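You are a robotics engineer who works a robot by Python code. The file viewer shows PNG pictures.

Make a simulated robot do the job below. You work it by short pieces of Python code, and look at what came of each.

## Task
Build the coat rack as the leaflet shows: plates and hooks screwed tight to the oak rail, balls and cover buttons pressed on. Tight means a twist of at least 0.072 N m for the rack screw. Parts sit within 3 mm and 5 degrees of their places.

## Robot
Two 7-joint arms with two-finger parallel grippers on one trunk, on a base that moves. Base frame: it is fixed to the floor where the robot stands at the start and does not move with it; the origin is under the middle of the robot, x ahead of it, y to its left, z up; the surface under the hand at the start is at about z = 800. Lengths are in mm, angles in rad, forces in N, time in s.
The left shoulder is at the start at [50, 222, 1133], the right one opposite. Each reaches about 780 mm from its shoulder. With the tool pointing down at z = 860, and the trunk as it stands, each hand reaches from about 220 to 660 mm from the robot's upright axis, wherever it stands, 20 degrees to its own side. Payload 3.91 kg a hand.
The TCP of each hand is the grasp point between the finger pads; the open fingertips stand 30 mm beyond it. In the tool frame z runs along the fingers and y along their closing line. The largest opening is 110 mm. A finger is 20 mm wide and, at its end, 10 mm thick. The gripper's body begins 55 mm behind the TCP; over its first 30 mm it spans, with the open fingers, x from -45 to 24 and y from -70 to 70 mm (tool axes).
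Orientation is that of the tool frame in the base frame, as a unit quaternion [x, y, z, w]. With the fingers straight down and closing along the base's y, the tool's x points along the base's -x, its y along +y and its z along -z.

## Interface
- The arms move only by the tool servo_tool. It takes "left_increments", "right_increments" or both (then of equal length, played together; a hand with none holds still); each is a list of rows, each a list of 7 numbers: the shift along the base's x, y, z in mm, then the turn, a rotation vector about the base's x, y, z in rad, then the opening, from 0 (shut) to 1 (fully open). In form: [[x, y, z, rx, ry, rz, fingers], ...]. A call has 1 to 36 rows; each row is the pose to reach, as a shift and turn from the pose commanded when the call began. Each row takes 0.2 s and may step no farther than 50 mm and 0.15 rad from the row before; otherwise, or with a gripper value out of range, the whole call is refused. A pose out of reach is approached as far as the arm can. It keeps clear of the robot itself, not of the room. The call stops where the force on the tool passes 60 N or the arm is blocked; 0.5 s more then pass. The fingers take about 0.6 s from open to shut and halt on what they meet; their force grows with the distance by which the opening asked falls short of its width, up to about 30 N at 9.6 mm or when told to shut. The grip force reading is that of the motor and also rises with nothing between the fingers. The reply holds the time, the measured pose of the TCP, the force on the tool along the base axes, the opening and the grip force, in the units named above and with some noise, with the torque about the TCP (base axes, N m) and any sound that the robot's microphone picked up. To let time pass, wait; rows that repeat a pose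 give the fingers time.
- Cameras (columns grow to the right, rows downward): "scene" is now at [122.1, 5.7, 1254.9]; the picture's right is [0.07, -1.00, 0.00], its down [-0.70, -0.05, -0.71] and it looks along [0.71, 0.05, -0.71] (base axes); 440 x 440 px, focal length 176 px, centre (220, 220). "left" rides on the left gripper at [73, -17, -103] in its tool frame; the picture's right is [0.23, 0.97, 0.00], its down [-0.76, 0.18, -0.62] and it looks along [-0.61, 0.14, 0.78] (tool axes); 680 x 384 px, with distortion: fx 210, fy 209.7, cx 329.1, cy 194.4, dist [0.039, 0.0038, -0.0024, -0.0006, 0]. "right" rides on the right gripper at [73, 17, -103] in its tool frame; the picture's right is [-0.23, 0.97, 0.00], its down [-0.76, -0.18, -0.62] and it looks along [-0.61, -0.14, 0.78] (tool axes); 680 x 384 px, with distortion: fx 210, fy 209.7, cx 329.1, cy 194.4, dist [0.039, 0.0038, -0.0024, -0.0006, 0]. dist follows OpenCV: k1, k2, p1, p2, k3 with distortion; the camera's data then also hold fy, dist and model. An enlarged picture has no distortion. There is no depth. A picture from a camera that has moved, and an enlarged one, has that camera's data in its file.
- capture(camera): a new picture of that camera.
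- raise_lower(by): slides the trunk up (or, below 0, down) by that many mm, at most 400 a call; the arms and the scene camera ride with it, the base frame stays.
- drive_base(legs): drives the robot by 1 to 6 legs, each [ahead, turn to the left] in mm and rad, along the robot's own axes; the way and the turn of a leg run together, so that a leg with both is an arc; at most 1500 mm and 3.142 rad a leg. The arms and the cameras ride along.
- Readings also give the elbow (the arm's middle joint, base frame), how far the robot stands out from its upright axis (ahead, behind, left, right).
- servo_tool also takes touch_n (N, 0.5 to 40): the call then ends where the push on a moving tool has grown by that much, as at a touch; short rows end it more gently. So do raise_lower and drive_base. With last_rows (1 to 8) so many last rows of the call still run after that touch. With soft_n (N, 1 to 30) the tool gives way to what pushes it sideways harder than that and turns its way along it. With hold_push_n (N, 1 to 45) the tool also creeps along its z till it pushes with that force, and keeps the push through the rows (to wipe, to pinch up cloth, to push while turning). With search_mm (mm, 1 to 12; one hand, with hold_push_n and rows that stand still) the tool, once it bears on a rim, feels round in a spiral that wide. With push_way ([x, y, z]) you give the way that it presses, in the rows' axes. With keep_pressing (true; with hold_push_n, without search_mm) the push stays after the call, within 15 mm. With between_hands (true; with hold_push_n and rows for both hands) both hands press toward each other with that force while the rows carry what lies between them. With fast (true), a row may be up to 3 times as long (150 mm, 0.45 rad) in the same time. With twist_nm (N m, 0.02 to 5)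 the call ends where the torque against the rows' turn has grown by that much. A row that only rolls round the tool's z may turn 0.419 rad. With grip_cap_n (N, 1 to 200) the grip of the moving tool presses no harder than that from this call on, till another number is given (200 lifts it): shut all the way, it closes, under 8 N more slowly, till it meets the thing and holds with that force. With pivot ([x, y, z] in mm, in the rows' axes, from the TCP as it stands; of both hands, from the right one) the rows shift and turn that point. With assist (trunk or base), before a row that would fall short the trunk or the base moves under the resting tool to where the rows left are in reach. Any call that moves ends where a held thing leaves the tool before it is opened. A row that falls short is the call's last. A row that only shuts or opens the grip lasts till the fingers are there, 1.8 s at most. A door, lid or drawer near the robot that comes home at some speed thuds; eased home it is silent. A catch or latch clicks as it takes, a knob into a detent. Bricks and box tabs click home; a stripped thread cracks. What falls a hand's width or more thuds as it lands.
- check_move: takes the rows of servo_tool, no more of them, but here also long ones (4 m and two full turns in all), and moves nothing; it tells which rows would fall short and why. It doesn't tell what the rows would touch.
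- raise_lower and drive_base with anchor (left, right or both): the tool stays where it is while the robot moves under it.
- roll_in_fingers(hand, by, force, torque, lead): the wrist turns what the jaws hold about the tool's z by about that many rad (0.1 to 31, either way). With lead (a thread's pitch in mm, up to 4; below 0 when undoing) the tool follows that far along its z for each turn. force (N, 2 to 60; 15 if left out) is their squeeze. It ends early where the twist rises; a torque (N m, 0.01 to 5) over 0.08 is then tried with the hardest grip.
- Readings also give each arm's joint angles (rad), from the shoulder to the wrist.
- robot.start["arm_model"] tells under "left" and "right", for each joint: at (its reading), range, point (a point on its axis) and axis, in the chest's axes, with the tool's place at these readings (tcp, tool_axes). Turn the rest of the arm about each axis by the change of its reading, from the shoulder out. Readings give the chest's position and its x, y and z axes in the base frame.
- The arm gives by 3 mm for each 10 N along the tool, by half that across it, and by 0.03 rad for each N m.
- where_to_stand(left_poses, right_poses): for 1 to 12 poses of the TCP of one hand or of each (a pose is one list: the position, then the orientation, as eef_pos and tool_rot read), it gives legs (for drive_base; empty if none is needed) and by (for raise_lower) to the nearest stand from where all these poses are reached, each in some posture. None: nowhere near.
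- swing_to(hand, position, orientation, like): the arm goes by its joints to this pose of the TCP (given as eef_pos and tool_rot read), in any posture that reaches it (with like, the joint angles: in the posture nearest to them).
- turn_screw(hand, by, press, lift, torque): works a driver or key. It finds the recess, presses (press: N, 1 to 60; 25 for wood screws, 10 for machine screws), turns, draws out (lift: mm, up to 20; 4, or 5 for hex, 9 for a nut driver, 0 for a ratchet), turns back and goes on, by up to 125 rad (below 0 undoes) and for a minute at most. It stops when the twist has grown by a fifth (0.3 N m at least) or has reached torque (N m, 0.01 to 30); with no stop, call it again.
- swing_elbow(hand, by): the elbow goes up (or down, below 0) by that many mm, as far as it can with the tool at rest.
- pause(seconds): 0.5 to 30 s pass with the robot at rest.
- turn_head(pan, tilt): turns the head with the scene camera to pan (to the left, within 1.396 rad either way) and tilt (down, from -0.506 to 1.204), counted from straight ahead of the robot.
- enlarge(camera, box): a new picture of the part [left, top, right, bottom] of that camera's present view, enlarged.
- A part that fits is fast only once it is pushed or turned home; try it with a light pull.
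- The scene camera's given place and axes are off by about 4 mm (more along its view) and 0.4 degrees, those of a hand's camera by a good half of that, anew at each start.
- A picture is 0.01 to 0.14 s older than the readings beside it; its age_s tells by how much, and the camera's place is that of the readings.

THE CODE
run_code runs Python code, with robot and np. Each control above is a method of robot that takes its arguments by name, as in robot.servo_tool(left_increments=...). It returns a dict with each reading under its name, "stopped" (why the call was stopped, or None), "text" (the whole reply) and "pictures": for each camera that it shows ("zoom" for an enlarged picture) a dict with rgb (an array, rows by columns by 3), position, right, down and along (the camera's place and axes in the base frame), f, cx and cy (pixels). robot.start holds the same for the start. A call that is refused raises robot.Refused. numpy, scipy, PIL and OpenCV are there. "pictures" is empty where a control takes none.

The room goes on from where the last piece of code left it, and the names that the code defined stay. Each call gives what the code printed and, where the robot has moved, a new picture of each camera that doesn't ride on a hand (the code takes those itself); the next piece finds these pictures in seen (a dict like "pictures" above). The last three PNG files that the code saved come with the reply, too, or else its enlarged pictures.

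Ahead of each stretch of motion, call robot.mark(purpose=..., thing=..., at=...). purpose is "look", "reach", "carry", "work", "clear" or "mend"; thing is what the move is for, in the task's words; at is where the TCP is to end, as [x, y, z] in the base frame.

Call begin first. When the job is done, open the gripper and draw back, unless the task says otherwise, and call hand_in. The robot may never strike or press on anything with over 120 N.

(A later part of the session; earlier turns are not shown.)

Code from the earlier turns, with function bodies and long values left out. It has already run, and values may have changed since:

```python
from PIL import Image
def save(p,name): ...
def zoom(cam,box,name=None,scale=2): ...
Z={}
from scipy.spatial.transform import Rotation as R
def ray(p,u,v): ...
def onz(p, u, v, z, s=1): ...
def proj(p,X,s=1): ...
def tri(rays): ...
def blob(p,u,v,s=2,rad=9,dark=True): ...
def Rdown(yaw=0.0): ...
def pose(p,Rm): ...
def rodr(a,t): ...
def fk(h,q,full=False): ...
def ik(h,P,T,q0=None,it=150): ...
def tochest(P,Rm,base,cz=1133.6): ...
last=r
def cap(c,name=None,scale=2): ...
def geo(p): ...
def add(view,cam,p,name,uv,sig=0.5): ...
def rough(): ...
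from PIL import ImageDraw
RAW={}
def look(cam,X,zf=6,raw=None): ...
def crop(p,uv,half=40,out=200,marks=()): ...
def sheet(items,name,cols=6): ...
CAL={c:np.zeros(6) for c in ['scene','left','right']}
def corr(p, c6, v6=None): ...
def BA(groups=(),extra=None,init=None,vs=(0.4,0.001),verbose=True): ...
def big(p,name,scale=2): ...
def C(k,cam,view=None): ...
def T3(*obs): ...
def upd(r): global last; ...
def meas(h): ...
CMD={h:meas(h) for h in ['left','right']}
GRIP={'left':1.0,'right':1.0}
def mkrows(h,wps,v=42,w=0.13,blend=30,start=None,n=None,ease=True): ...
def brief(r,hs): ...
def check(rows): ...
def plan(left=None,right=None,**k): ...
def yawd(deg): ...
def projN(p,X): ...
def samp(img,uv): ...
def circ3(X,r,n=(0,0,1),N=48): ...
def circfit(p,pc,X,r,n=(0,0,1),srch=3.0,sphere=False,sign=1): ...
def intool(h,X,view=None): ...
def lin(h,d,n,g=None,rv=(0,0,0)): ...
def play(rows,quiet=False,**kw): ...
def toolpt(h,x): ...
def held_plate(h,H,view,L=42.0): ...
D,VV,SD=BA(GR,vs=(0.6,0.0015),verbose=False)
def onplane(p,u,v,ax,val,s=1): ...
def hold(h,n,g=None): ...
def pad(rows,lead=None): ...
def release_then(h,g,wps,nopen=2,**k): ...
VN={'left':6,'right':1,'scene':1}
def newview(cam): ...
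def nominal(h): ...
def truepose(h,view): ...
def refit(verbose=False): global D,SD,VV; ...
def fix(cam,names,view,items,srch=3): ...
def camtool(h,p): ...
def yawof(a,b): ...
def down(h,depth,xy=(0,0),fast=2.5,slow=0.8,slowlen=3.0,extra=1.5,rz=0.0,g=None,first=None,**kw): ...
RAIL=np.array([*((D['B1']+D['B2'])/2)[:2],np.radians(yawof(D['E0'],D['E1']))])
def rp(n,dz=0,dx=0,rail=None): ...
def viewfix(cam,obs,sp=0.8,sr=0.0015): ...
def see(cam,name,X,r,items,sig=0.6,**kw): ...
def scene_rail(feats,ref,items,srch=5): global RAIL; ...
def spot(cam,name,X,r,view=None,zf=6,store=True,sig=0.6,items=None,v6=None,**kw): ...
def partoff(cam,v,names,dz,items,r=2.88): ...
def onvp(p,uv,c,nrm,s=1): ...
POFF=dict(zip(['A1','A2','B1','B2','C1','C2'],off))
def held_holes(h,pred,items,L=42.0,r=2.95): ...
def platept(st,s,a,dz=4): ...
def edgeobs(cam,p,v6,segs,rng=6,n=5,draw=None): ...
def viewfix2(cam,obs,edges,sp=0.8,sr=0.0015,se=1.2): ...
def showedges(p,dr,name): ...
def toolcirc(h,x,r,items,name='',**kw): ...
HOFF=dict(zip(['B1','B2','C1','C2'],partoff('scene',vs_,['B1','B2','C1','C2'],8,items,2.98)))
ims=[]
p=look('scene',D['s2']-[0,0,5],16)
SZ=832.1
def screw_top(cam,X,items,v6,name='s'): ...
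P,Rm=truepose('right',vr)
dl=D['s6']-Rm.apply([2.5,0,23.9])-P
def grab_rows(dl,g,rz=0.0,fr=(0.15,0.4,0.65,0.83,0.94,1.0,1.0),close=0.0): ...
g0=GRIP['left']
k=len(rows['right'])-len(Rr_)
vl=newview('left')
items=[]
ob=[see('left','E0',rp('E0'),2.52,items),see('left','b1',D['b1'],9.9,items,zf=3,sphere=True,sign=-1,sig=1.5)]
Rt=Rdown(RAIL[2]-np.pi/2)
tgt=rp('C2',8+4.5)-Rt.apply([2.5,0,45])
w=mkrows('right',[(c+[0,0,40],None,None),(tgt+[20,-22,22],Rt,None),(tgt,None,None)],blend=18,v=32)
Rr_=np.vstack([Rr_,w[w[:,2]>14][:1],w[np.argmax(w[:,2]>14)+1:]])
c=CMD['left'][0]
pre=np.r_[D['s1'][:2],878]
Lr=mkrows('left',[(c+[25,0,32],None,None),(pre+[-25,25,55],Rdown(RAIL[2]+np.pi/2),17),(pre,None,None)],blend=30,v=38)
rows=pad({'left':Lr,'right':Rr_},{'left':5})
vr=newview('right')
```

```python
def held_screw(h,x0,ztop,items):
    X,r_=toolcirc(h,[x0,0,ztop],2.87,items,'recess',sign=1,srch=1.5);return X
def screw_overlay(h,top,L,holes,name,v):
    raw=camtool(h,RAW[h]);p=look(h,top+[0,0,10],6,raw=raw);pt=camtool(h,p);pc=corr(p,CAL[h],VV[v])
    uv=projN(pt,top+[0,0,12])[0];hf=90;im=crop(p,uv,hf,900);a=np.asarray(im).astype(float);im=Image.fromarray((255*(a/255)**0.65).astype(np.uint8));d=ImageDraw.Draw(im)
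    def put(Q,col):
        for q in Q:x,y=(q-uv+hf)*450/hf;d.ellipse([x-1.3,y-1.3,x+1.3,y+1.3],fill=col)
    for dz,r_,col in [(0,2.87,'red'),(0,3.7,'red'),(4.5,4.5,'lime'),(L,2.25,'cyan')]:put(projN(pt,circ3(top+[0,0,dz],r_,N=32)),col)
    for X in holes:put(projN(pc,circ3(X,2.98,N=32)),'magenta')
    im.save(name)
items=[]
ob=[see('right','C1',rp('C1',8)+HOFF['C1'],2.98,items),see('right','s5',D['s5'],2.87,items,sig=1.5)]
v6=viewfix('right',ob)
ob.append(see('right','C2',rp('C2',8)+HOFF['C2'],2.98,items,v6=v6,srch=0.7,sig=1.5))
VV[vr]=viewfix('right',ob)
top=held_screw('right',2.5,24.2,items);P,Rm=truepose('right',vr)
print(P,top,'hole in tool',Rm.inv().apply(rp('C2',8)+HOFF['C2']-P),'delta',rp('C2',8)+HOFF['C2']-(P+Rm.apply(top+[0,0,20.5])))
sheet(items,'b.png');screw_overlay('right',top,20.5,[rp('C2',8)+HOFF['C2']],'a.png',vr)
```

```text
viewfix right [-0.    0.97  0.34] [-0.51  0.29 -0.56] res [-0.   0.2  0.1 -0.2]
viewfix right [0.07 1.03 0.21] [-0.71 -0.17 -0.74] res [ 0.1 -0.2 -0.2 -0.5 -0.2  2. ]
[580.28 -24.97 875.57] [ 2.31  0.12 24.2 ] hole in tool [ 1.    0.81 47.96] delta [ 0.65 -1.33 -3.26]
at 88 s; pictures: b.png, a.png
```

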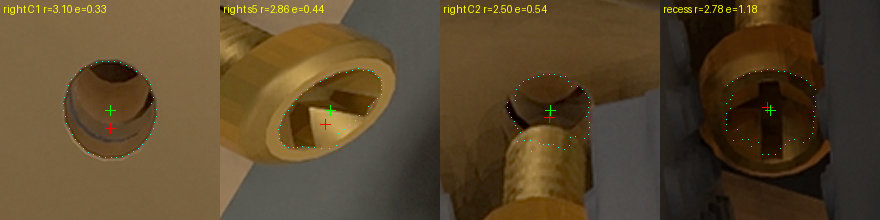

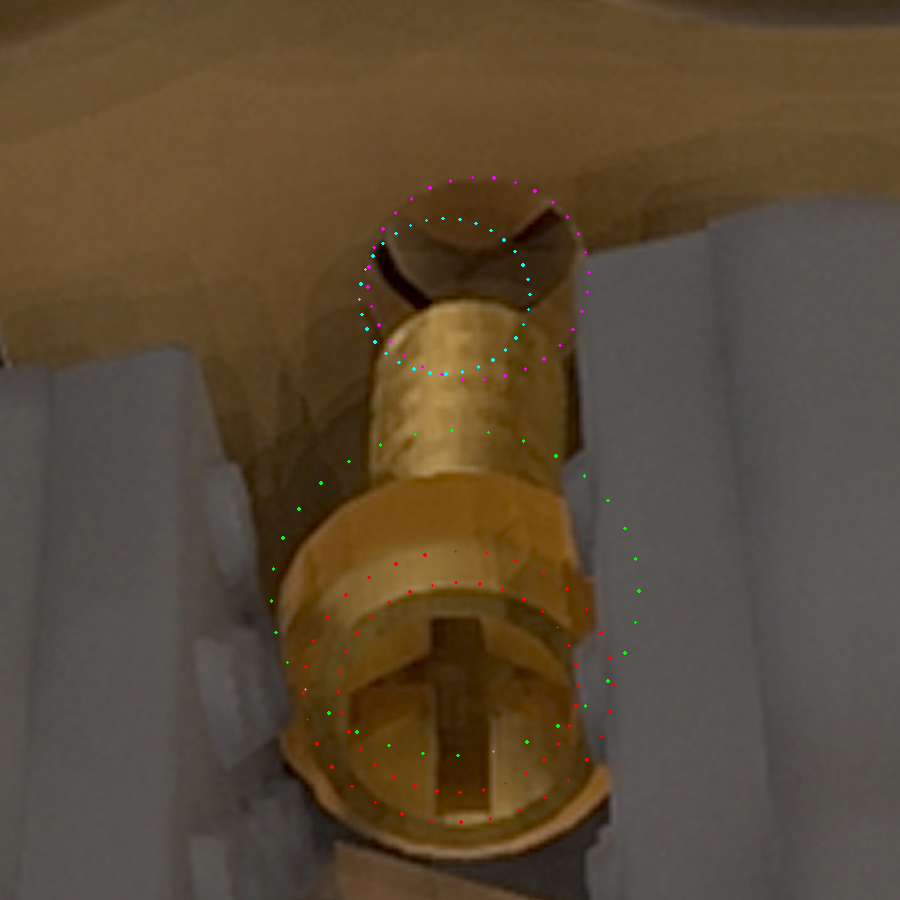

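```python
robot.mark(purpose="carry",thing="first screw",at=[580.4,-25.4,861])
r=down('right',16,xy=(0.1,-0.45),first=[1.2,3.0,4.5,5.7,6.8],fast=1.3,slowlen=3,extra=0.3,touch_n=2.5)
vr=newview('right');items=[]
ob=[see('right','C1',rp('C1',8)+HOFF['C1'],2.98,items),see('right','s5',D['s5'],2.87,items,sig=1.5)]
VV[vr]=viewfix('right',ob);P,Rm=truepose('right',vr);top=np.array([1.45,0.15,24.2])
print(P,'hole in tool',Rm.inv().apply(rp('C2',8)+HOFF['C2']-P))
screw_overlay('right',top,17.2,[rp('C2',8)+HOFF['C2']],'a.png',vr)
```

```text
right pos [578.6 -27.1 865.8] err [-2.49 -0.11  0.  ] rot err mrad [-0.1 -2.8  1.6] F [ 0.1  1.  -0.3] T [-0.03 -0.01  0.  ] w 7.9 gf 29.6 q [ 1.38  0.73 -1.66  2.28 -1.83  1.49 -0.16]
t 90.0 chest z 1130.5 right joints allow a turn about the tool's z of: [3.316, -2.793] | stopped in row 9 (right hand): the force on the tool changed by as much as was asked; the commanded pose now lies on the row's line, as far along as the tool got
went down 9.9 of 16
viewfix right [ 0.26  0.23 -0.83] [-0.01  0.66  0.03] res [-0.   0.   0.2  0. ]
[579.36 -26.32 866.12] hole in tool [ 2.39  1.71 38.51]
at 90 s; pictures: scene, a.png
```

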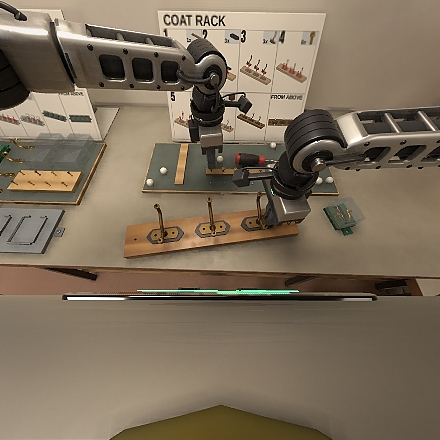

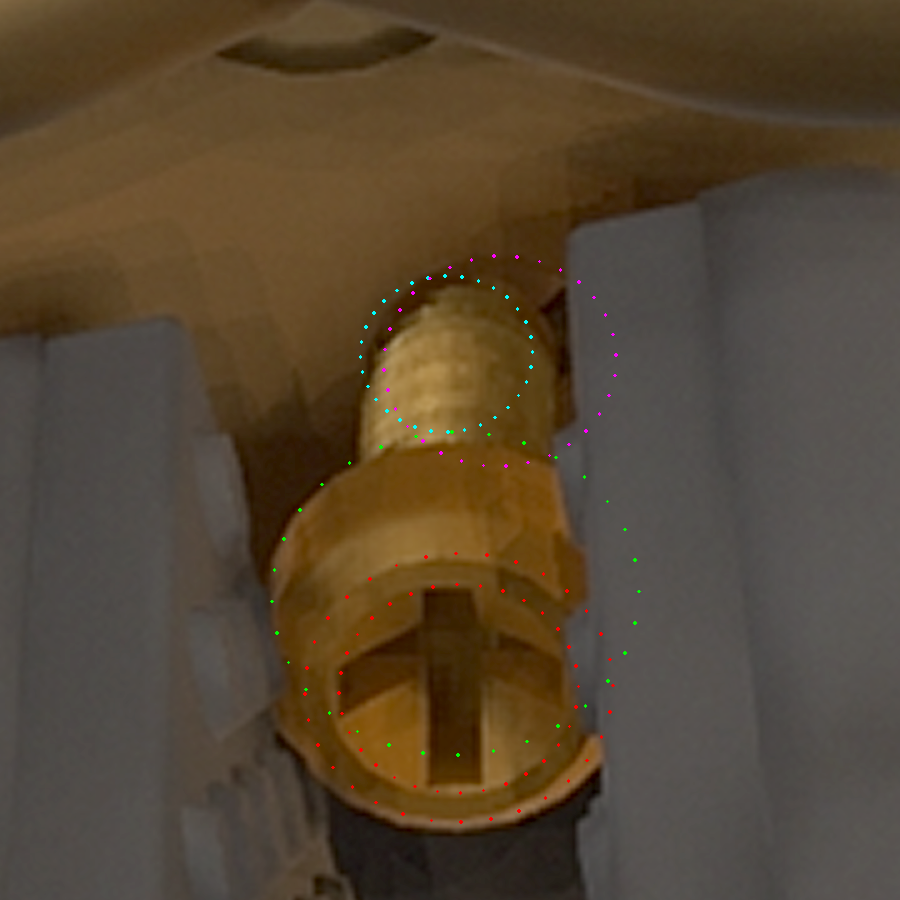

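```python
def screw_state(h,hole,refs,top,name='a.png',L=17.2):
    v=newview(h);items=[]
    ob=[see(h,n,rp(n,8)+HOFF[n],2.98,items) if n[0] in 'ABC' else see(h,n,rp(n),2.52,items) if n[0]=='E' else see(h,n,D[n],9.9,items,zf=3,sphere=True,sign=-1,sig=1.5) if n[0]=='b' else see(h,n,D[n],2.87,items,sig=1.5) for n in refs]
    VV[v]=viewfix(h,ob);P,Rm=truepose(h,v);sheet(items,'c.png')
    t=Rm.inv().apply(rp(hole,8)-P);print('P',P,'rail hole axis at hook top, in tool',t,'tip depth below hook top',top[2]+18-t[2])
    screw_overlay(h,top,L,[rp(hole,8)],name,v)
    return P,Rm,t
r=down('right',6,xy=(1.2,0.9),first=[-0.3,-0.3,0.6],fast=1.2,slowlen=2,extra=0.3,touch_n=2.5)
P,Rm,t=screw_state('right','C2',['C1','s5'],top)
```

```text
right pos [580.3 -24.6 859. ] err [-1.99  1.49 -0.4 ] rot err mrad [-0.1 -2.8  1.6] F [-0.3 -0.9 -0.9] T [-0.03  0.01  0.03] w 7.7 gf 29.9 q [ 1.36  0.73 -1.67  2.26 -1.85  1.49 -0.16]
t 92.7 chest z 1130.5 right joints allow a turn about the tool's z of: [3.316, -2.793] | stopped in row 9 (right hand): the force on the tool changed by as much as was asked; the commanded pose now lies on the row's line, as far along as the tool got
went down 6.8 of 6
viewfix right [ 1.16  1.21 -0.22] [-0.45  1.45 -0.91] res [ 0.   0.2  0.2 -0.4]
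P [581.   -25.47 859.05] rail hole axis at hook top, in tool [ 1.42 -0.08 31.44] tip depth below hook top 10.761727240501916
at 93 s; pictures: scene, c.png, a.png
```

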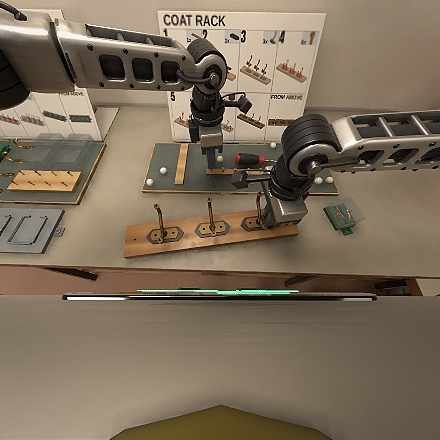

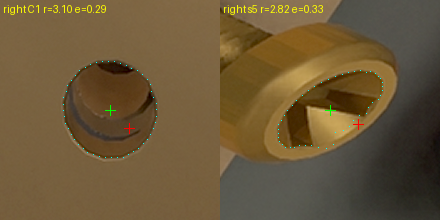

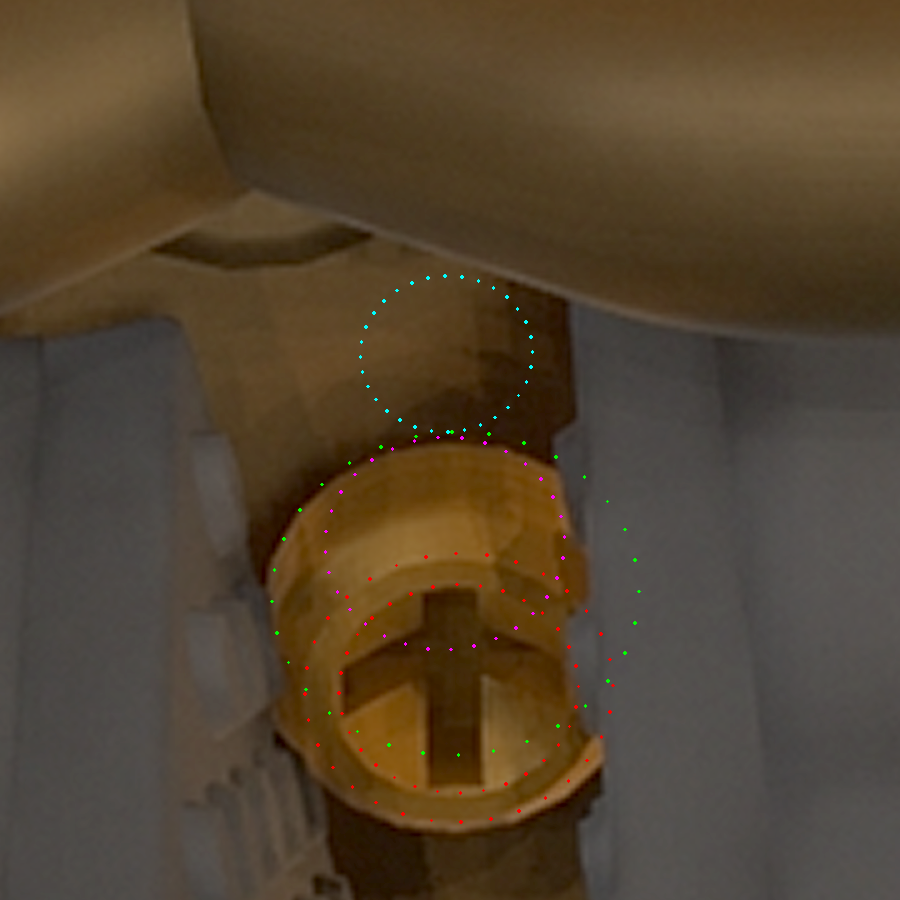

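```python
vl=newview('left');items=[]
ob=[see('left',n,D[n],9.9,items,zf=4,sphere=True,sign=-1,sig=1.0) for n in ['b2','b3']]+[see('left',n,rp(n,8)+HOFF[n],2.98,items) for n in ['A2','B1']]
VV[vl]=viewfix('left',ob)
for n in ['s1','s2']:
    X=screw_top('left',np.r_[D[n][:2],SZ],items,VV[vl],n);print(n,X,X-D[n]);D[n]=X
sheet(items,'a.png');P,Rm=truepose('left',vl);print(P,Rm.inv().apply(D['s1']-P));big(RAW['left'],'b.png')
```

```text
viewfix left [ 0.43  0.34 -0.63] [3.57 3.09 0.29] res [-4.6 -3.  -0.4  1.2  0.4 -4.1  0.6  2.2]
s1 [773.6   84.94 832.1 ] [-0.3  -0.61  0.78]
s2 [766.53  49.85 832.1 ] [-0.12 -0.57  0.78]
[773.8   84.4  876.71] [-0.85  0.14 44.61]
at 93 s; pictures: a.png, b.png
```

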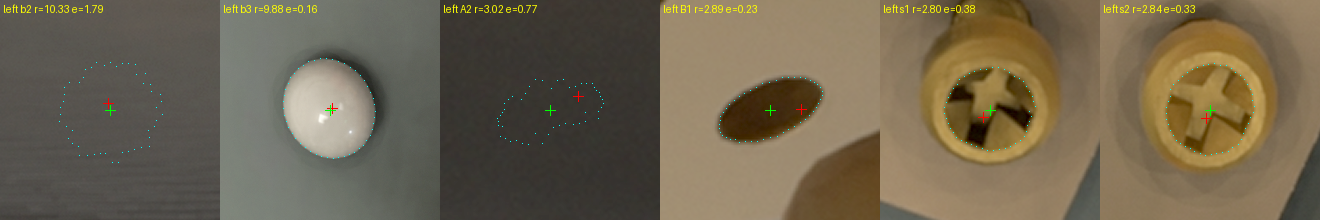

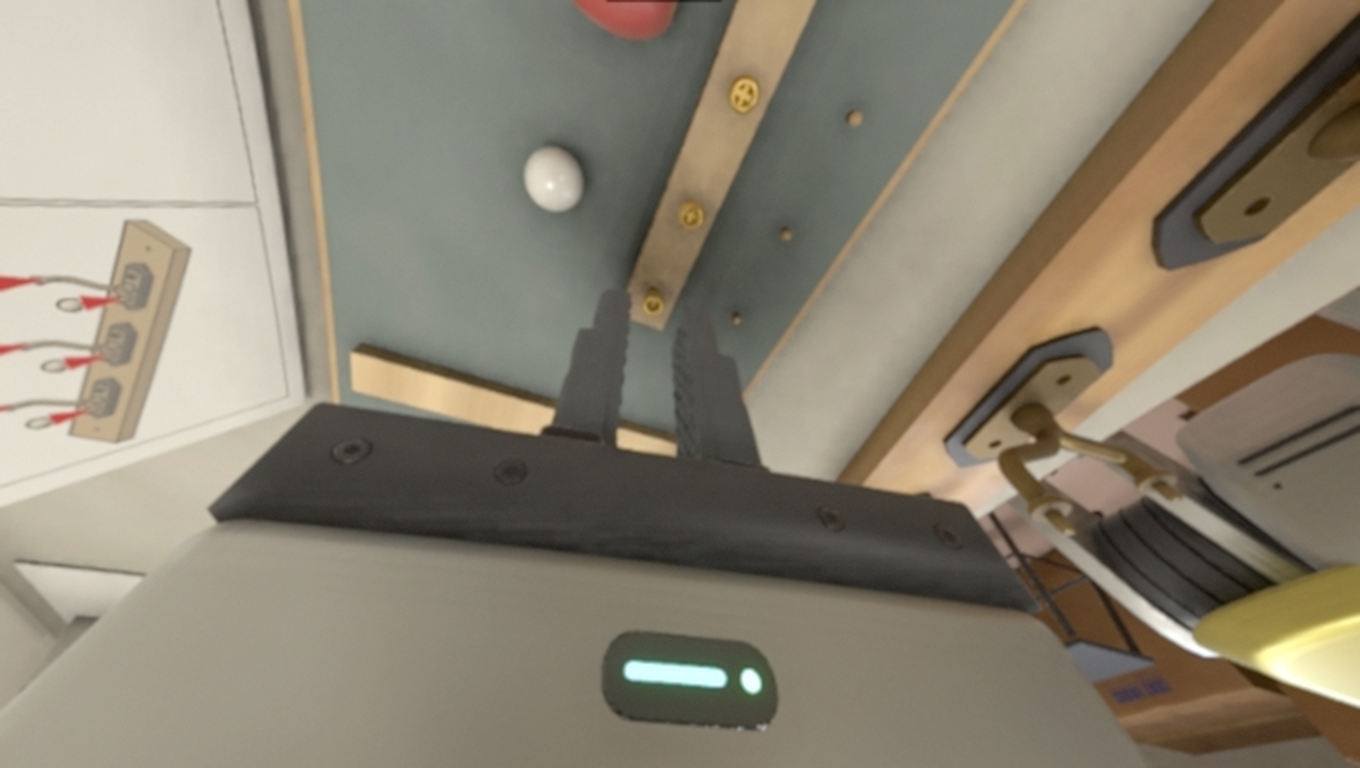

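```python
def fitq(cam,name,X,r,items,v6=None,zf=6,**kw):
    raw=corr(RAW[cam],CAL[cam],v6);p=look(cam,X,zf,raw=raw);pc=corr(p,CAL[cam],v6)
    uv,k,e,pts,c0,rp_=circfit(p,pc,X,r,**kw)
    H_,W_=p['rgb'].shape[:2];inside=(pts[:,0].min()>2 and pts[:,1].min()>2 and pts[:,0].max()<W_-2 and pts[:,1].max()<H_-2)
    ok=inside and e<0.5 and abs(k-1)<0.08
    im=crop(p,uv,rp_*2.2+6,220,[(c0,'red'),(uv,'lime')]);a=np.asarray(im).astype(float);im=Image.fromarray((255*(a/255)**0.65).astype(np.uint8));d=ImageDraw.Draw(im);hf=rp_*2.2+6
    for q in pts:d.point(list((q-uv+hf)*110/hf),fill='cyan')
    items.append((im,f'{name} r={k*r:.2f} e={e:.2f} '+('' if ok else 'REJECT')))
    return ok,p,uv
def visible(h,X):
    raw=corr(RAW[h],CAL[h]);d=np.array(X)-raw['position']
    if d@raw['along']<30:return False
    if np.linalg.norm(d)/(d@raw['along'])>2.3:return False
    u,v=proj(raw,X)
    if not(8<u<672 and 6<v<378):return False
    if h=='left': return not(100<u<525 and v>196+(u-157)*0.152) and v<330
    return not(155<u<548 and v>194+(497-u)*0.152) and v<330
REF={}
def refs():
    o={}
    for n in ['E0','E1']:o[n]=(rp(n),2.55,dict(),0.6)
    for n in HOFF:o[n]=(rp(n,8)+HOFF[n],3.0,dict(),0.7)
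    for n in ['b1','b2','b3','b4','b5','b6']:o[n]=(D[n],9.9,dict(sphere=True,sign=-1,zf=3.5),1.2)
    for n in ['s1','s2','s3','s4','s5','s6']:o[n]=(np.r_[D[n][:2],SZ],2.85,dict(srch=2.2),1.5)
    o.update(REF)
    return {n:x for n,x in o.items() if n not in GONE}
GONE={'s6','C2'}
def register(h,skip=(),new=True,sheetname='c.png',only=None):
    v=newview(h) if new else h+str(VN[h]);items=[];ob=[];used=[]
    for n,(X,r_,kw,sig) in refs().items():
        if n in skip or (only and n not in only) or not visible(h,X):continue
        ok,p,uv=fitq(h,n,X,r_,items,**kw)
        if ok:ob.append((p,uv,X,sig));used.append(n)
    print(h,'refs',used,end=' ')
    VV[v]=viewfix(h,ob) if ob else np.zeros(6)
    if items and sheetname:sheet(items,sheetname,6)
    return (v,*truepose(h,v))
vl,P,Rm=register('left',skip=['s1','s2'],new=False);items=[]
for n in ['s1','s2','s3']:
    X=screw_top('left',np.r_[D[n][:2],SZ],items,VV[vl],n);print(n,X,X-D[n]);D[n]=X
dl=D['s1']-Rm.apply([2.0,0,24.0])-P;print(P,dl)
Lr=grab_rows(dl,17)
Rr_=np.array([[0,0,0.2,0,0,0,15/110]]*2+[[0,-z*0.25,z,0,0,0,16/110] for z in [3,9,17,24,28,30]])
robot.mark(purpose="reach",thing="second screw",at=[float(x) for x in P+dl])
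r=play({'left':Lr,'right':Rr_})
vl,P,Rm=register('left',skip=['s1'],sheetname=None);topL=Rm.inv().apply(D['s1']-P);print('screw top in left tool',topL)
screw_overlay('left',topL,17.2,[],'a.png',vl)
newview('right');Z['g']=look('right',rp('C2',12),6);big(Z['g'],'b.png')
```

```text
left refs ['B1', 'B2', 'C1', 'b3', 's3'] viewfix left [ 0.62  0.04 -0.74] [ 0.27  2.08 -0.87] res [ 0.4 -0.1 -0.2 -0.3  0.1  0.2 -0.2 -0.3 -0.3  0.5]
s1 [773.57  85.2  832.1 ] [-0.03  0.26  0.  ]
s2 [766.52  50.06 832.1 ] [-0.02  0.21  0.  ]
s3 [759.45  14.94 832.1 ] [-0.03 -0.06  0.78]
[773.75  84.43 876.87] [ -0.07   2.84 -20.78]
left pos [772.1  86.  857.9] err [-1.72 -2.39  0.68] rot err mrad [-4.3 -1.3 -1.2] F [-0.6 -1.2  0.9] T [0.   0.01 0.04] w 7.7 gf 30.1 q [ 1.55  0.24 -1.82  1.41 -1.55  1.31 -0.26]
right pos [580.4 -32.4 889.8] err [-1.89  1.19  0.4 ] rot err mrad [-0.1 -2.8  1.6] F [ 0.1 -0.7  0.1] T [-0.01  0.    0.  ] w 16.6 gf 0.2 q [ 1.42  0.76 -1.62  2.29 -1.76  1.53 -0.18]
t 94.6 chest z 1130.5 left joints allow a turn about the tool's z of: [2.618, -3.316] | right joints allow a turn about the tool's z of: [3.142, -2.793]
left refs ['B1', 'B2', 'b3', 's2', 's3'] viewfix left [-0.31  0.27 -0.06] [-0.2   1.29 -0.89] res [ 0.2 -0.3  0.1  0.1  0.1 -0.3 -0.2 -0.  -0.3  0.4]
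screw top in left tool [ 1.72 -0.26 24.37]
at 95 s; pictures: scene, c.png, a.png, b.png
```

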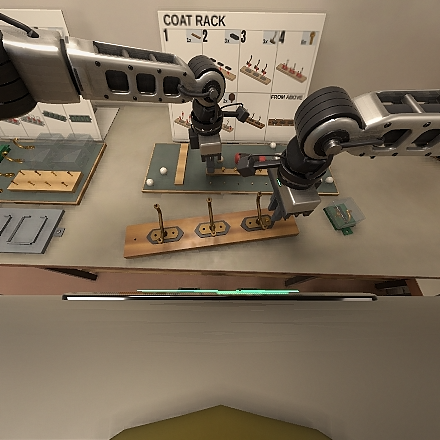

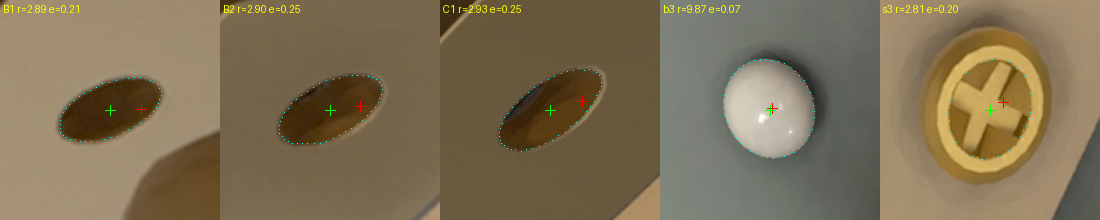

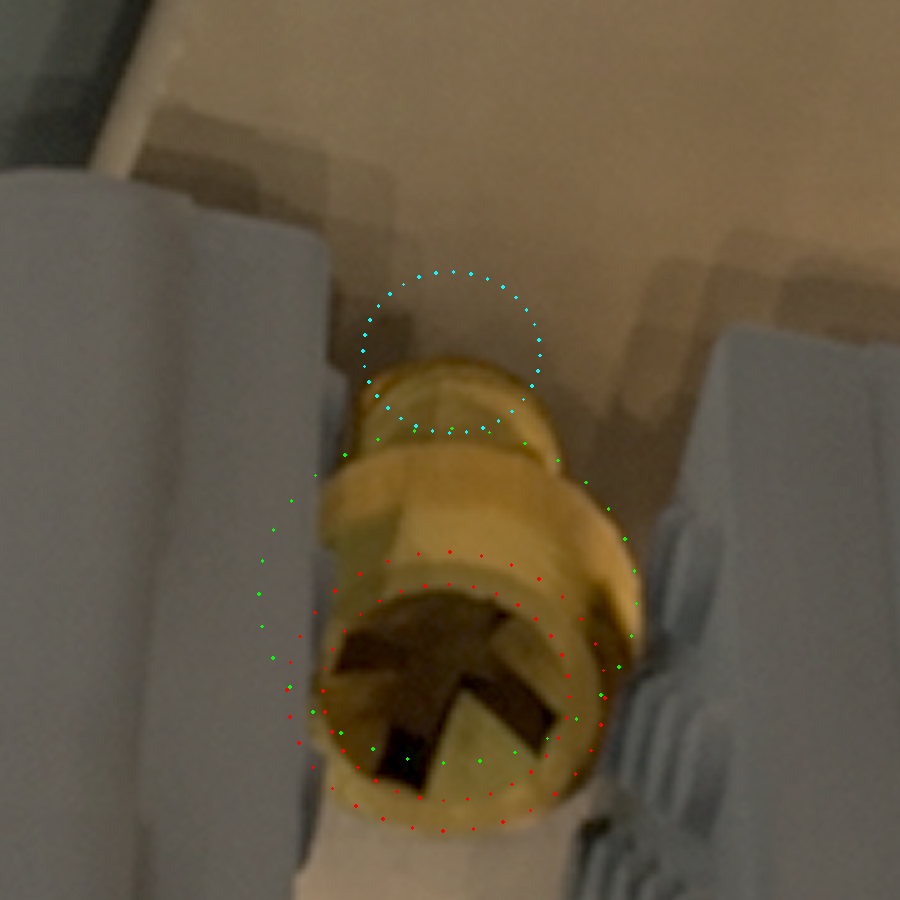

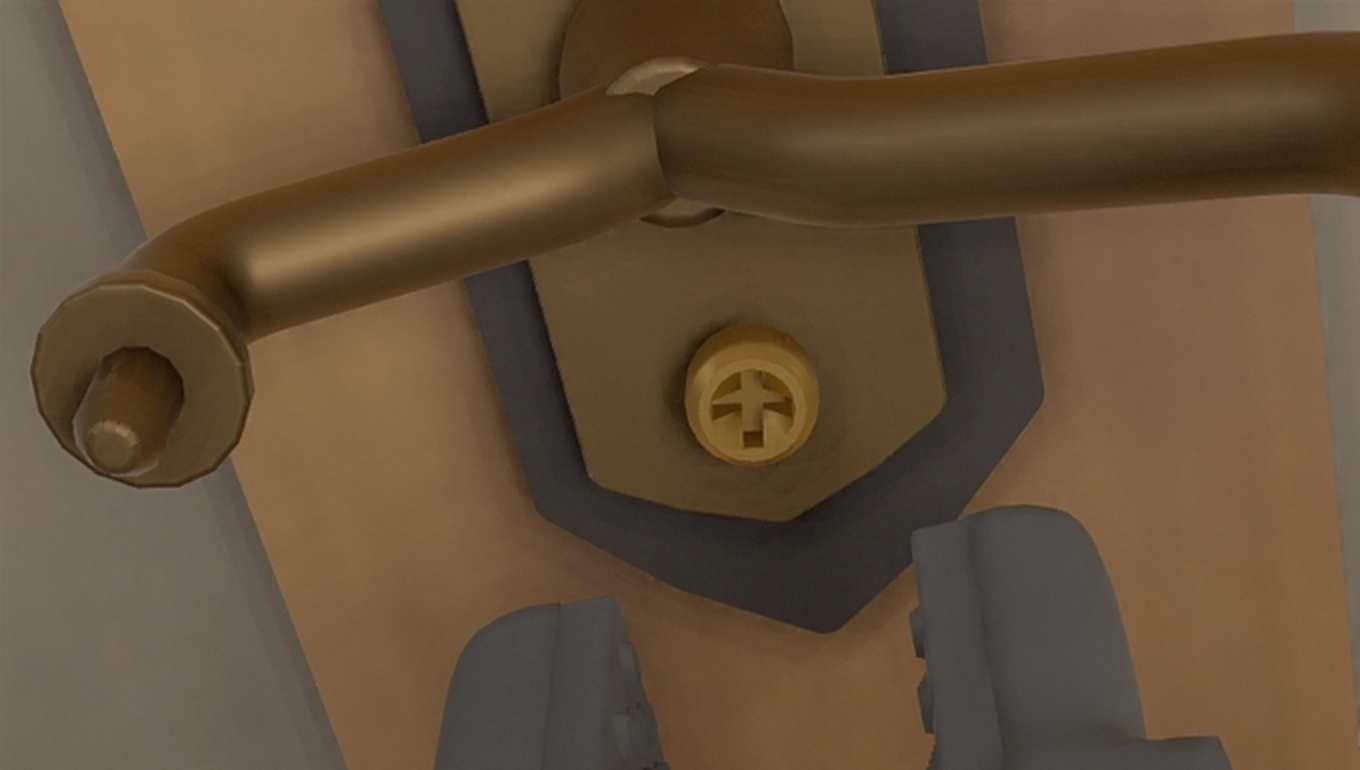

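```python
GONE|={'s1'}
print('left bias',P-CMD['left'][0])
def lift_then(h,wps,first=(4,12),**k):
    """short slow vertical lift, then the path"""
    c,Rm=CMD[h];st=(c+[0,0,first[-1]],Rm)
    w=mkrows(h,wps,start=st,**k);w[:,2]+=first[-1]
    return np.vstack([[[0,0,z,0,0,0,GRIP[h]] for z in first],w])
YL=lambda:Rdown(RAIL[2]+np.pi/2)
YR=lambda:Rdown(RAIL[2]-np.pi/2)
c=CMD['left'][0];tgt=rp('A1',8+3)-YL().apply(topL*[1,0,1]+[0,0,18])+[1.4,0.8,1.2]
Lr=lift_then('left',[(c+[0,0,45],None,None),([660,275,902],YL(),None),(tgt+[0,6,26],None,None),(tgt+[0,0,10],None,None),(tgt,None,None)],blend=22,v=34)
c=CMD['right'][0];pre=np.r_[D['s5'][:2],876]+[1.5,1.0,1.3]
Rr_=mkrows('right',[(c+[12,-14,14],None,None),(pre+[-20,0,28],YR(),None),(pre,None,None)],blend=20,v=34)
rows=pad({'left':Lr,'right':Rr_},{'right':4});print(len(Lr),len(Rr_),check(rows)['text'])
robot.mark(purpose="carry",thing="second screw",at=[float(x) for x in tgt])
r=play(rows)
def screw_state(h,hole,top,name='a.png',L=17.2,skip=()):
    v,P,Rm=register(h,skip=[hole,*skip])
    tgt=rp(hole,8)+(HOFF[hole]+POFF[hole])/3
    t=Rm.inv().apply(tgt-P);print('P',P,'bias',P-CMD[h][0],'hole in tool',t,'tip depth below hook top',round(top[2]+18-t[2],2))
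    screw_overlay(h,top,L,[rp(hole,8)+HOFF[hole]],name,v)
    dl=tgt-(P+Rm.apply(top+[0,0,18]));print('delta',dl)
    return P,Rm,dl
P,Rm,dl=screw_state('left','A1',topL)
```

```text
left bias [-0.46 -1.42 -0.76]
14 7 every row is in reach
left pos [592.9 248.7 874.1] err [-0.09 -1.57 -0.08] rot err mrad [-4.3 -1.3  1.6] F [-0.1 -1.  -0.2] T [-0.01 -0.02  0.02] w 7.7 gf 29.7 q [ 1.63  0.85 -1.94  2.45 -1.8   1.33  0.2 ]
right pos [744.1 -52.2 874.8] err [-2.19  2.33 -2.5 ] rot err mrad [-0.1 -2.8  1.6] F [-0.2 -0.4 -0.2] T [0.01 0.   0.01] w 16.6 gf 0.1 q [ 1.42  0.54 -1.58  1.59 -1.7   1.49 -0.66]
t 97.8 chest z 1130.2 left joints allow a turn about the tool's z of: [3.316, -2.793] | right joints allow a turn about the tool's z of: [3.665, -2.269]
left refs ['A2', 'b1'] viewfix left [ 0.46  0.5  -0.08] [-0.31  0.55 -0.97] res [ 0.1 -0.1 -0.   0.7]
P [592.3  249.02 874.46] bias [-0.69 -1.25  0.28] hole in tool [ 1.27  0.54 46.85] tip depth below hook top -4.49
delta [-0.78  0.47 -4.49]
at 98 s; pictures: scene, c.png, a.png
```

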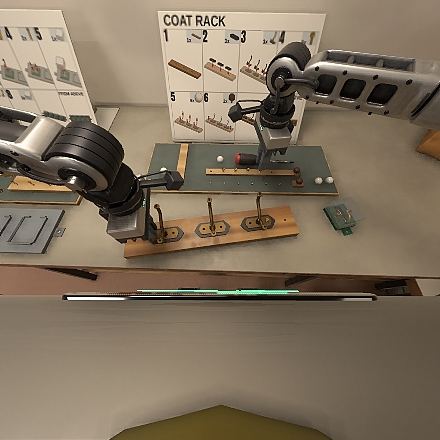

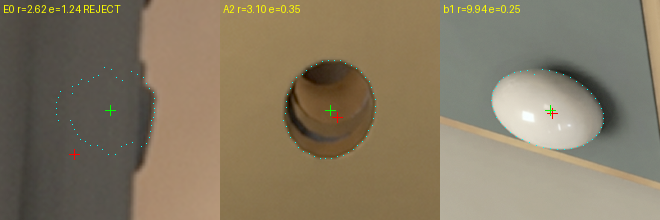

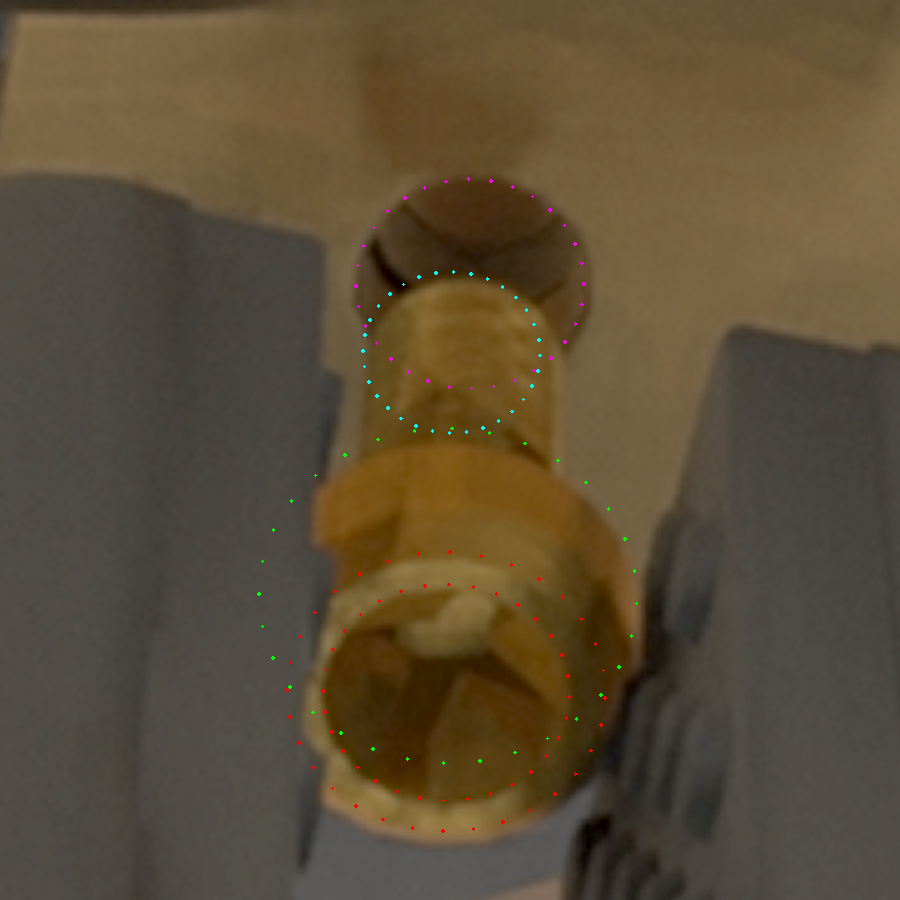

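```python
robot.mark(purpose="carry",thing="second screw",at=[591.8,249.4,859.3])
r=down('left',15.3,xy=(-0.5,0.45),first=[1.2,2.6,3.9,5.0,6.1],fast=1.3,slowlen=2.4,extra=0.3,touch_n=2.5)
P,Rm,dl=screw_state('left','A1',topL,skip=['E0'])
```

```text
left pos [592.4 249.8 860.2] err [-0.09 -0.92 -0.  ] rot err mrad [-4.3 -1.3 -1.2] F [ 0.   0.7 -1.1] T [ 0.02  0.   -0.04] w 7.7 gf 29.5 q [ 1.59  0.84 -1.96  2.44 -1.86  1.32  0.2 ]
t 101.0 chest z 1130.2 left joints allow a turn about the tool's z of: [3.316, -2.793] | stopped in row 13 (left hand): the force on the tool changed by as much as was asked; the commanded pose now lies on the row's line, as far along as the tool got
went down 13.9 of 15.3
left refs ['A2', 'b1'] viewfix left [ 0.95 -0.39 -0.99] [ 0.24  0.43 -0.81] res [ 0.1 -0.2 -0.1  0.6]
P [591.58 249.24 859.93] bias [-0.91 -1.48 -0.27] hole in tool [ 1.41 -0.13 32.32] tip depth below hook top 10.04
delta [-0.12  0.35 10.04]
at 101 s; pictures: scene, c.png, a.png
```

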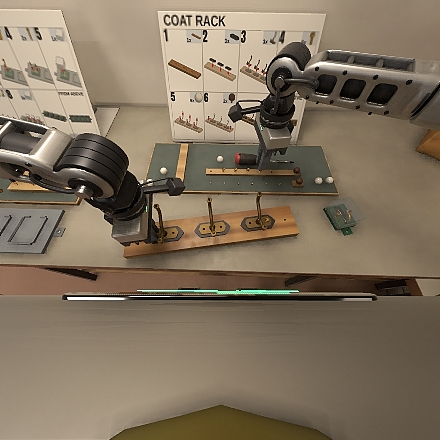

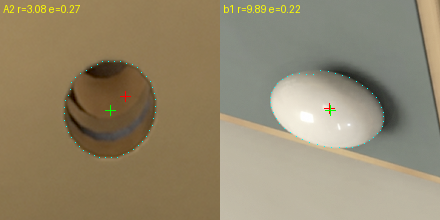

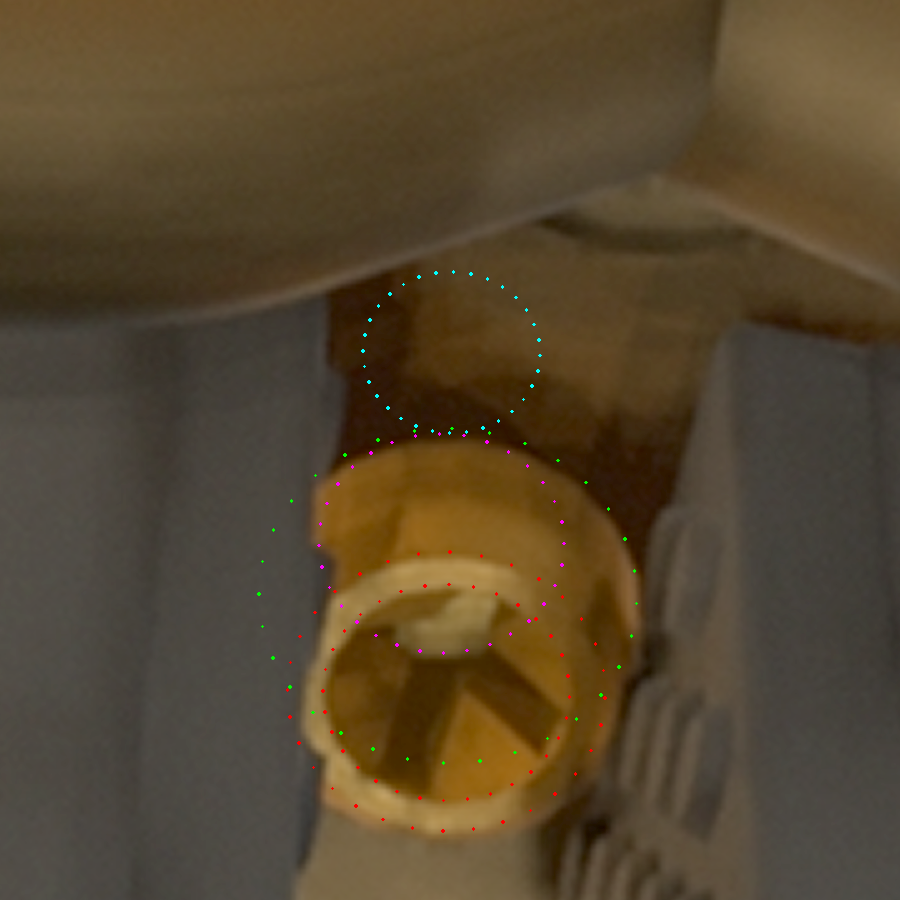

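```python
GONE|={'A1'}
TOP={}
def swap(ins,pick,s,xoff,away):
    v,P,Rm=register(pick,skip=[s],sheetname=None);items=[]
    X=screw_top(pick,np.r_[D[s][:2],SZ],items,VV[v],s);print(s,X,X-D[s]);
    if np.linalg.norm((X-D[s])[:2])<1.0:D[s]=X
    dl=D[s]-Rm.apply([xoff,0,24.0])-P;print('grab',dl)
    rows={pick:grab_rows(dl,17)}
    if ins:rows[ins]=np.array([[0,0,0.2,0,0,0,15/110]]*2+[[0,away*z*0.25,z,0,0,0,16/110] for z in [3,9,17,24,28,30]])
    robot.mark(purpose="reach",thing="next screw",at=[float(x) for x in P+dl])
    r=play(rows)
    GONE.add(s)
    v,P,Rm=register(pick,sheetname=None);TOP[pick]=Rm.inv().apply(D[s]-P);print('screw top in tool',TOP[pick],'bias',P-CMD[pick][0])
    screw_overlay(pick,TOP[pick],17.2,[],'b.png',v)
    return 7<last[pick+'_gripper_width']<9
ok=swap('left','right','s5',-2.0,+1)
if ok:
    c=CMD['right'][0];tgt=rp('C1',8+3)-YR().apply(TOP['right']*[1,0,1]+[0,0,18])+[1.2,-0.6,1.0]
    Rr_=lift_then('right',[(c+[0,0,45],None,None),([680,35,902],YR(),None),([615,42,902],None,None),(tgt+[0,6,26],None,None),(tgt+[0,0,10],None,None),(tgt,None,None)],blend=22,v=34)
    c=CMD['left'][0];pre=np.r_[D['s2'][:2],876]+[0.4,1.4,0.7]
    Lr=mkrows('left',[(c+[15,16,12],None,None),([665,262,912],None,None),(pre+[-12,25,30],YL(),None),(pre,None,None)],blend=25,v=36)
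    rows=pad({'left':Lr,'right':Rr_},{'left':5});print(len(Lr),len(Rr_),check(rows)['text'])
    def gap(rows):
        pts={}
        for h,rw in rows.items():
            c,R0=CMD[h];out=[]
            for x in rw:
                Rm=R.from_rotvec(x[3:6])*R0;out.append(c+x[:3]+Rm.apply([[73,-17 if h=='left' else 17,-115],[0,0,-90],[0,50,-80],[0,-50,-80],[0,0,-190],[0,0,10]]))
            pts[h]=np.array(out)
        return np.linalg.norm(pts['left'][:,:,None]-pts['right'][:,None],axis=-1).min((1,2)).round(0)
    print(gap(rows))
```

```text
right refs ['E1', 'C1', 'b4', 's3', 's4'] viewfix right [-0.69 -0.05  0.23] [ 0.03  0.58 -1.65] res [ 0.2  0.   0.   0.4 -0.7  0.4  0.9 -1.2 -1.7  0.1]
s5 [745.16 -55.49 832.1 ] [0.37 0.05 0.  ]
grab [ -0.68   0.3  -19.04]
right pos [744.3 -52.4 856.3] err [-1.31  1.83 -1.96] rot err mrad [-1.4 -1.4  1.6] F [0.1 0.3 0.8] T [-0.02  0.   -0.02] w 7.8 gf 29.1 q [ 1.39  0.53 -1.59  1.58 -1.73  1.46 -0.66]
left pos [592.4 257.  891.2] err [-0.09 -1.22  1.  ] rot err mrad [-4.3 -1.3 -1.2] F [ 1.1  0.2 -0.9] T [-0.03 -0.01 -0.01] w 16.1 gf 0.0 q [ 1.66  0.9  -1.91  2.48 -1.75  1.36  0.17]
t 103.1 chest z 1130.2 left joints allow a turn about the tool's z of: [3.142, -2.793] | right joints allow a turn about the tool's z of: [3.665, -2.269]
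right refs ['E1', 'C1', 's3', 's4'] viewfix right [-0.59 -0.69  0.18] [ 0.44  0.79 -0.87] res [ 0.  -0.1  0.1  0.3  0.9 -0.8 -2.1  0.3]
screw top in tool [-2.13  0.09 24.1 ] bias [-0.52  0.89 -2.06]
11 12 every row is in reach
[232. 231. 230. 210. 180. 150. 102.  71.  71. 102.  95.  86.  89.  97.  91.  90.]
at 103 s; pictures: scene, b.png
```

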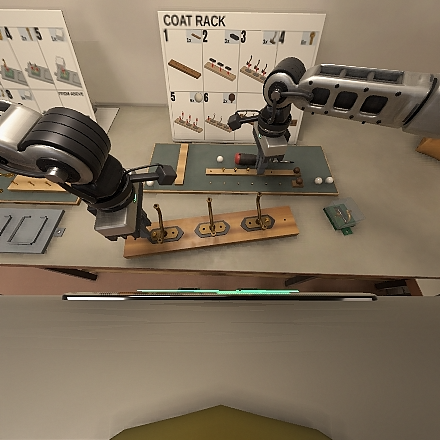

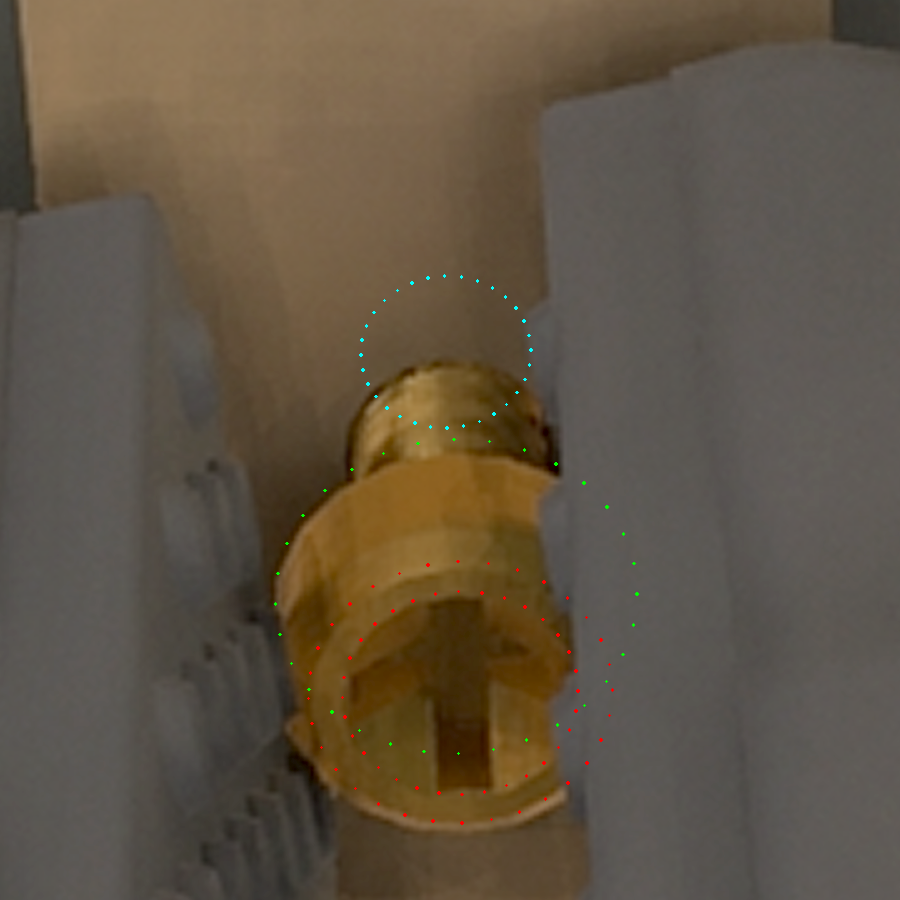

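```python
Lr=mkrows('left',[(c+[15,16,12],None,None),([700,268,912],None,None),([768,190,905],YL(),None),(pre+[0,15,22],None,None),(pre,None,None)],blend=35,v=38)
rows=pad({'left':Lr,'right':Rr_},{'left':6});print(len(Lr),len(Rr_),check(rows)['text']);g_=gap(rows);print(g_)
if g_.min()>=85:
    robot.mark(purpose="carry",thing="third screw",at=[float(x) for x in tgt])
    r=play(rows)
    P,Rm,dl=screw_state('right','C1',TOP['right'])
```

```text
11 12 every row is in reach
[232. 231. 230. 210. 180. 151. 120.  88.  99. 138. 159. 149. 133. 118. 111.  95.  90.]
left pos [767.6  49.8 877.5] err [ 0.68 -1.66  0.8 ] rot err mrad [-4.3 -1.3 -1.2] F [0.8 0.7 0. ] T [0.02 0.03 0.02] w 16.1 gf 0.0 q [ 1.57  0.14 -1.79  1.32 -1.52  1.35 -0.24]
right pos [582.2  21.9 872.8] err [-1.78  2.45 -0.91] rot err mrad [-0.1 -2.8  1.6] F [0.2 0.7 0.7] T [ 0.    0.01 -0.02] w 7.8 gf 29.9 q [ 1.36  0.55 -1.64  2.22 -1.82  1.54 -0.04]
t 106.9 chest z 1133.5 left joints allow a turn about the tool's z of: [2.618, -3.316] | right joints allow a turn about the tool's z of: [3.142, -2.967]
right refs ['B2', 'b4', 's4'] viewfix right [0.13 1.1  0.98] [-0.46 -0.17 -0.52] res [-0.   0.2 -0.5  0.2  0.4 -0.4]
P [582.89  20.07 873.31] bias [-1.09  0.62 -0.41] hole in tool [-2.1  -0.1  45.69] tip depth below hook top -3.59
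delta [-0.17  0.04 -3.59]
at 107 s; pictures: scene, c.png, a.png
```

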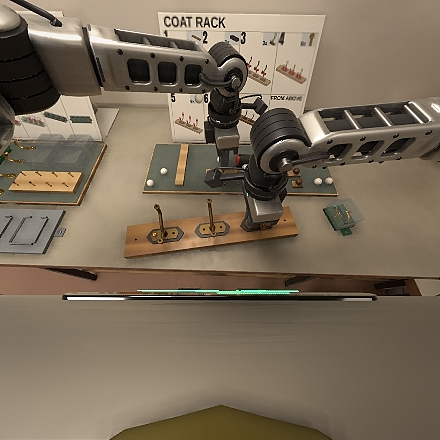

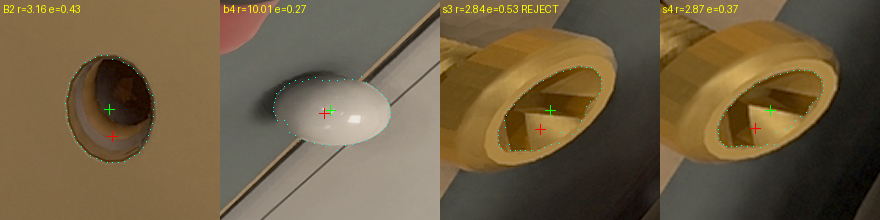

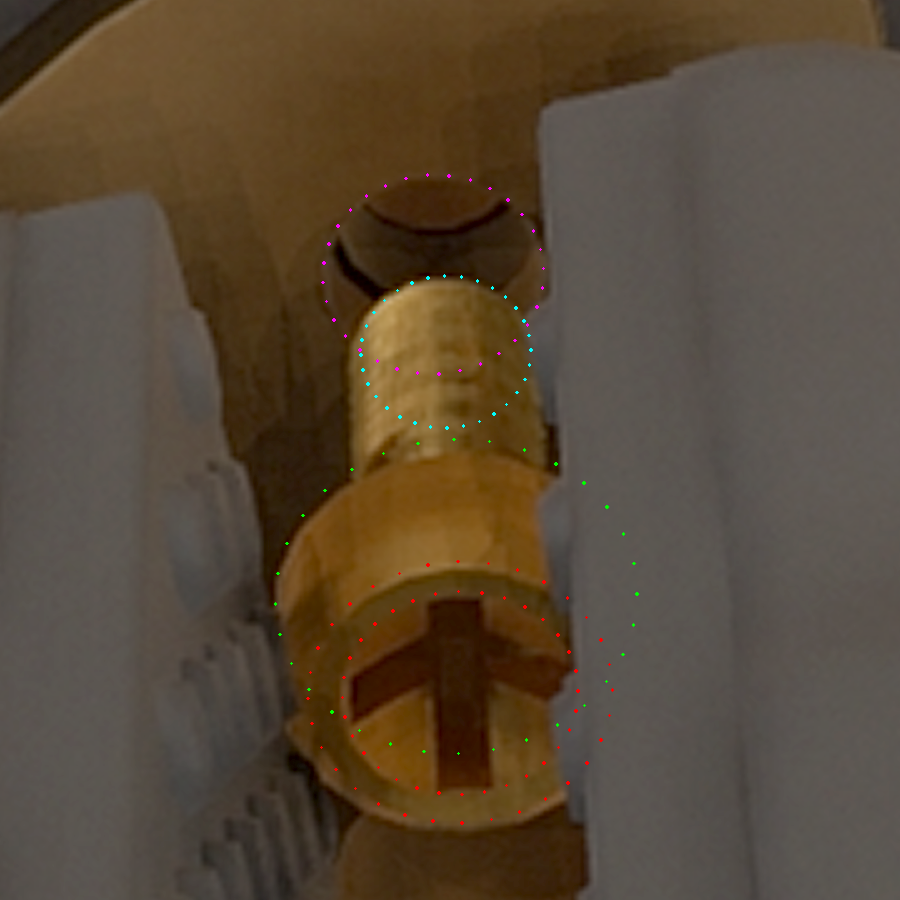

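```python
robot.mark(purpose="carry",thing="third screw",at=[582.8,20.1,859])
r=down('right',14.4,xy=(0,0),first=[1.4,2.8,4.0,5.2],fast=1.3,slowlen=2.4,extra=0.3,touch_n=2.5)
P,Rm,dl=screw_state('right','C1',TOP['right'])
```

```text
right pos [581.7  20.9 858.7] err [-2.28  1.45  0.  ] rot err mrad [ 1.4 -1.4  1.6] F [ 0.  -0.1 -0.7] T [-0.03  0.    0.03] w 7.7 gf 30.6 q [ 1.33  0.55 -1.66  2.2  -1.86  1.52 -0.05]
t 109.7 chest z 1133.5 right joints allow a turn about the tool's z of: [3.142, -2.967] | stopped in row 11 (right hand): the force on the tool changed by as much as was asked; the commanded pose now lies on the row's line, as far along as the tool got
went down 14.1 of 14.4
right refs ['B2', 'b4', 's3', 's4'] viewfix right [ 0.64  0.67 -0.34] [ 0.69 -0.55  0.67] res [ 0.   0.  -0.6 -0.2  1.1  0.3 -0.7 -0.1]
P [582.84  20.34 859.76] bias [-1.14  0.89  1.06] hole in tool [-2.38  0.05 32.15] tip depth below hook top 9.95
delta [-0.05 -0.26  9.95]
at 110 s; pictures: scene, c.png, a.png
```

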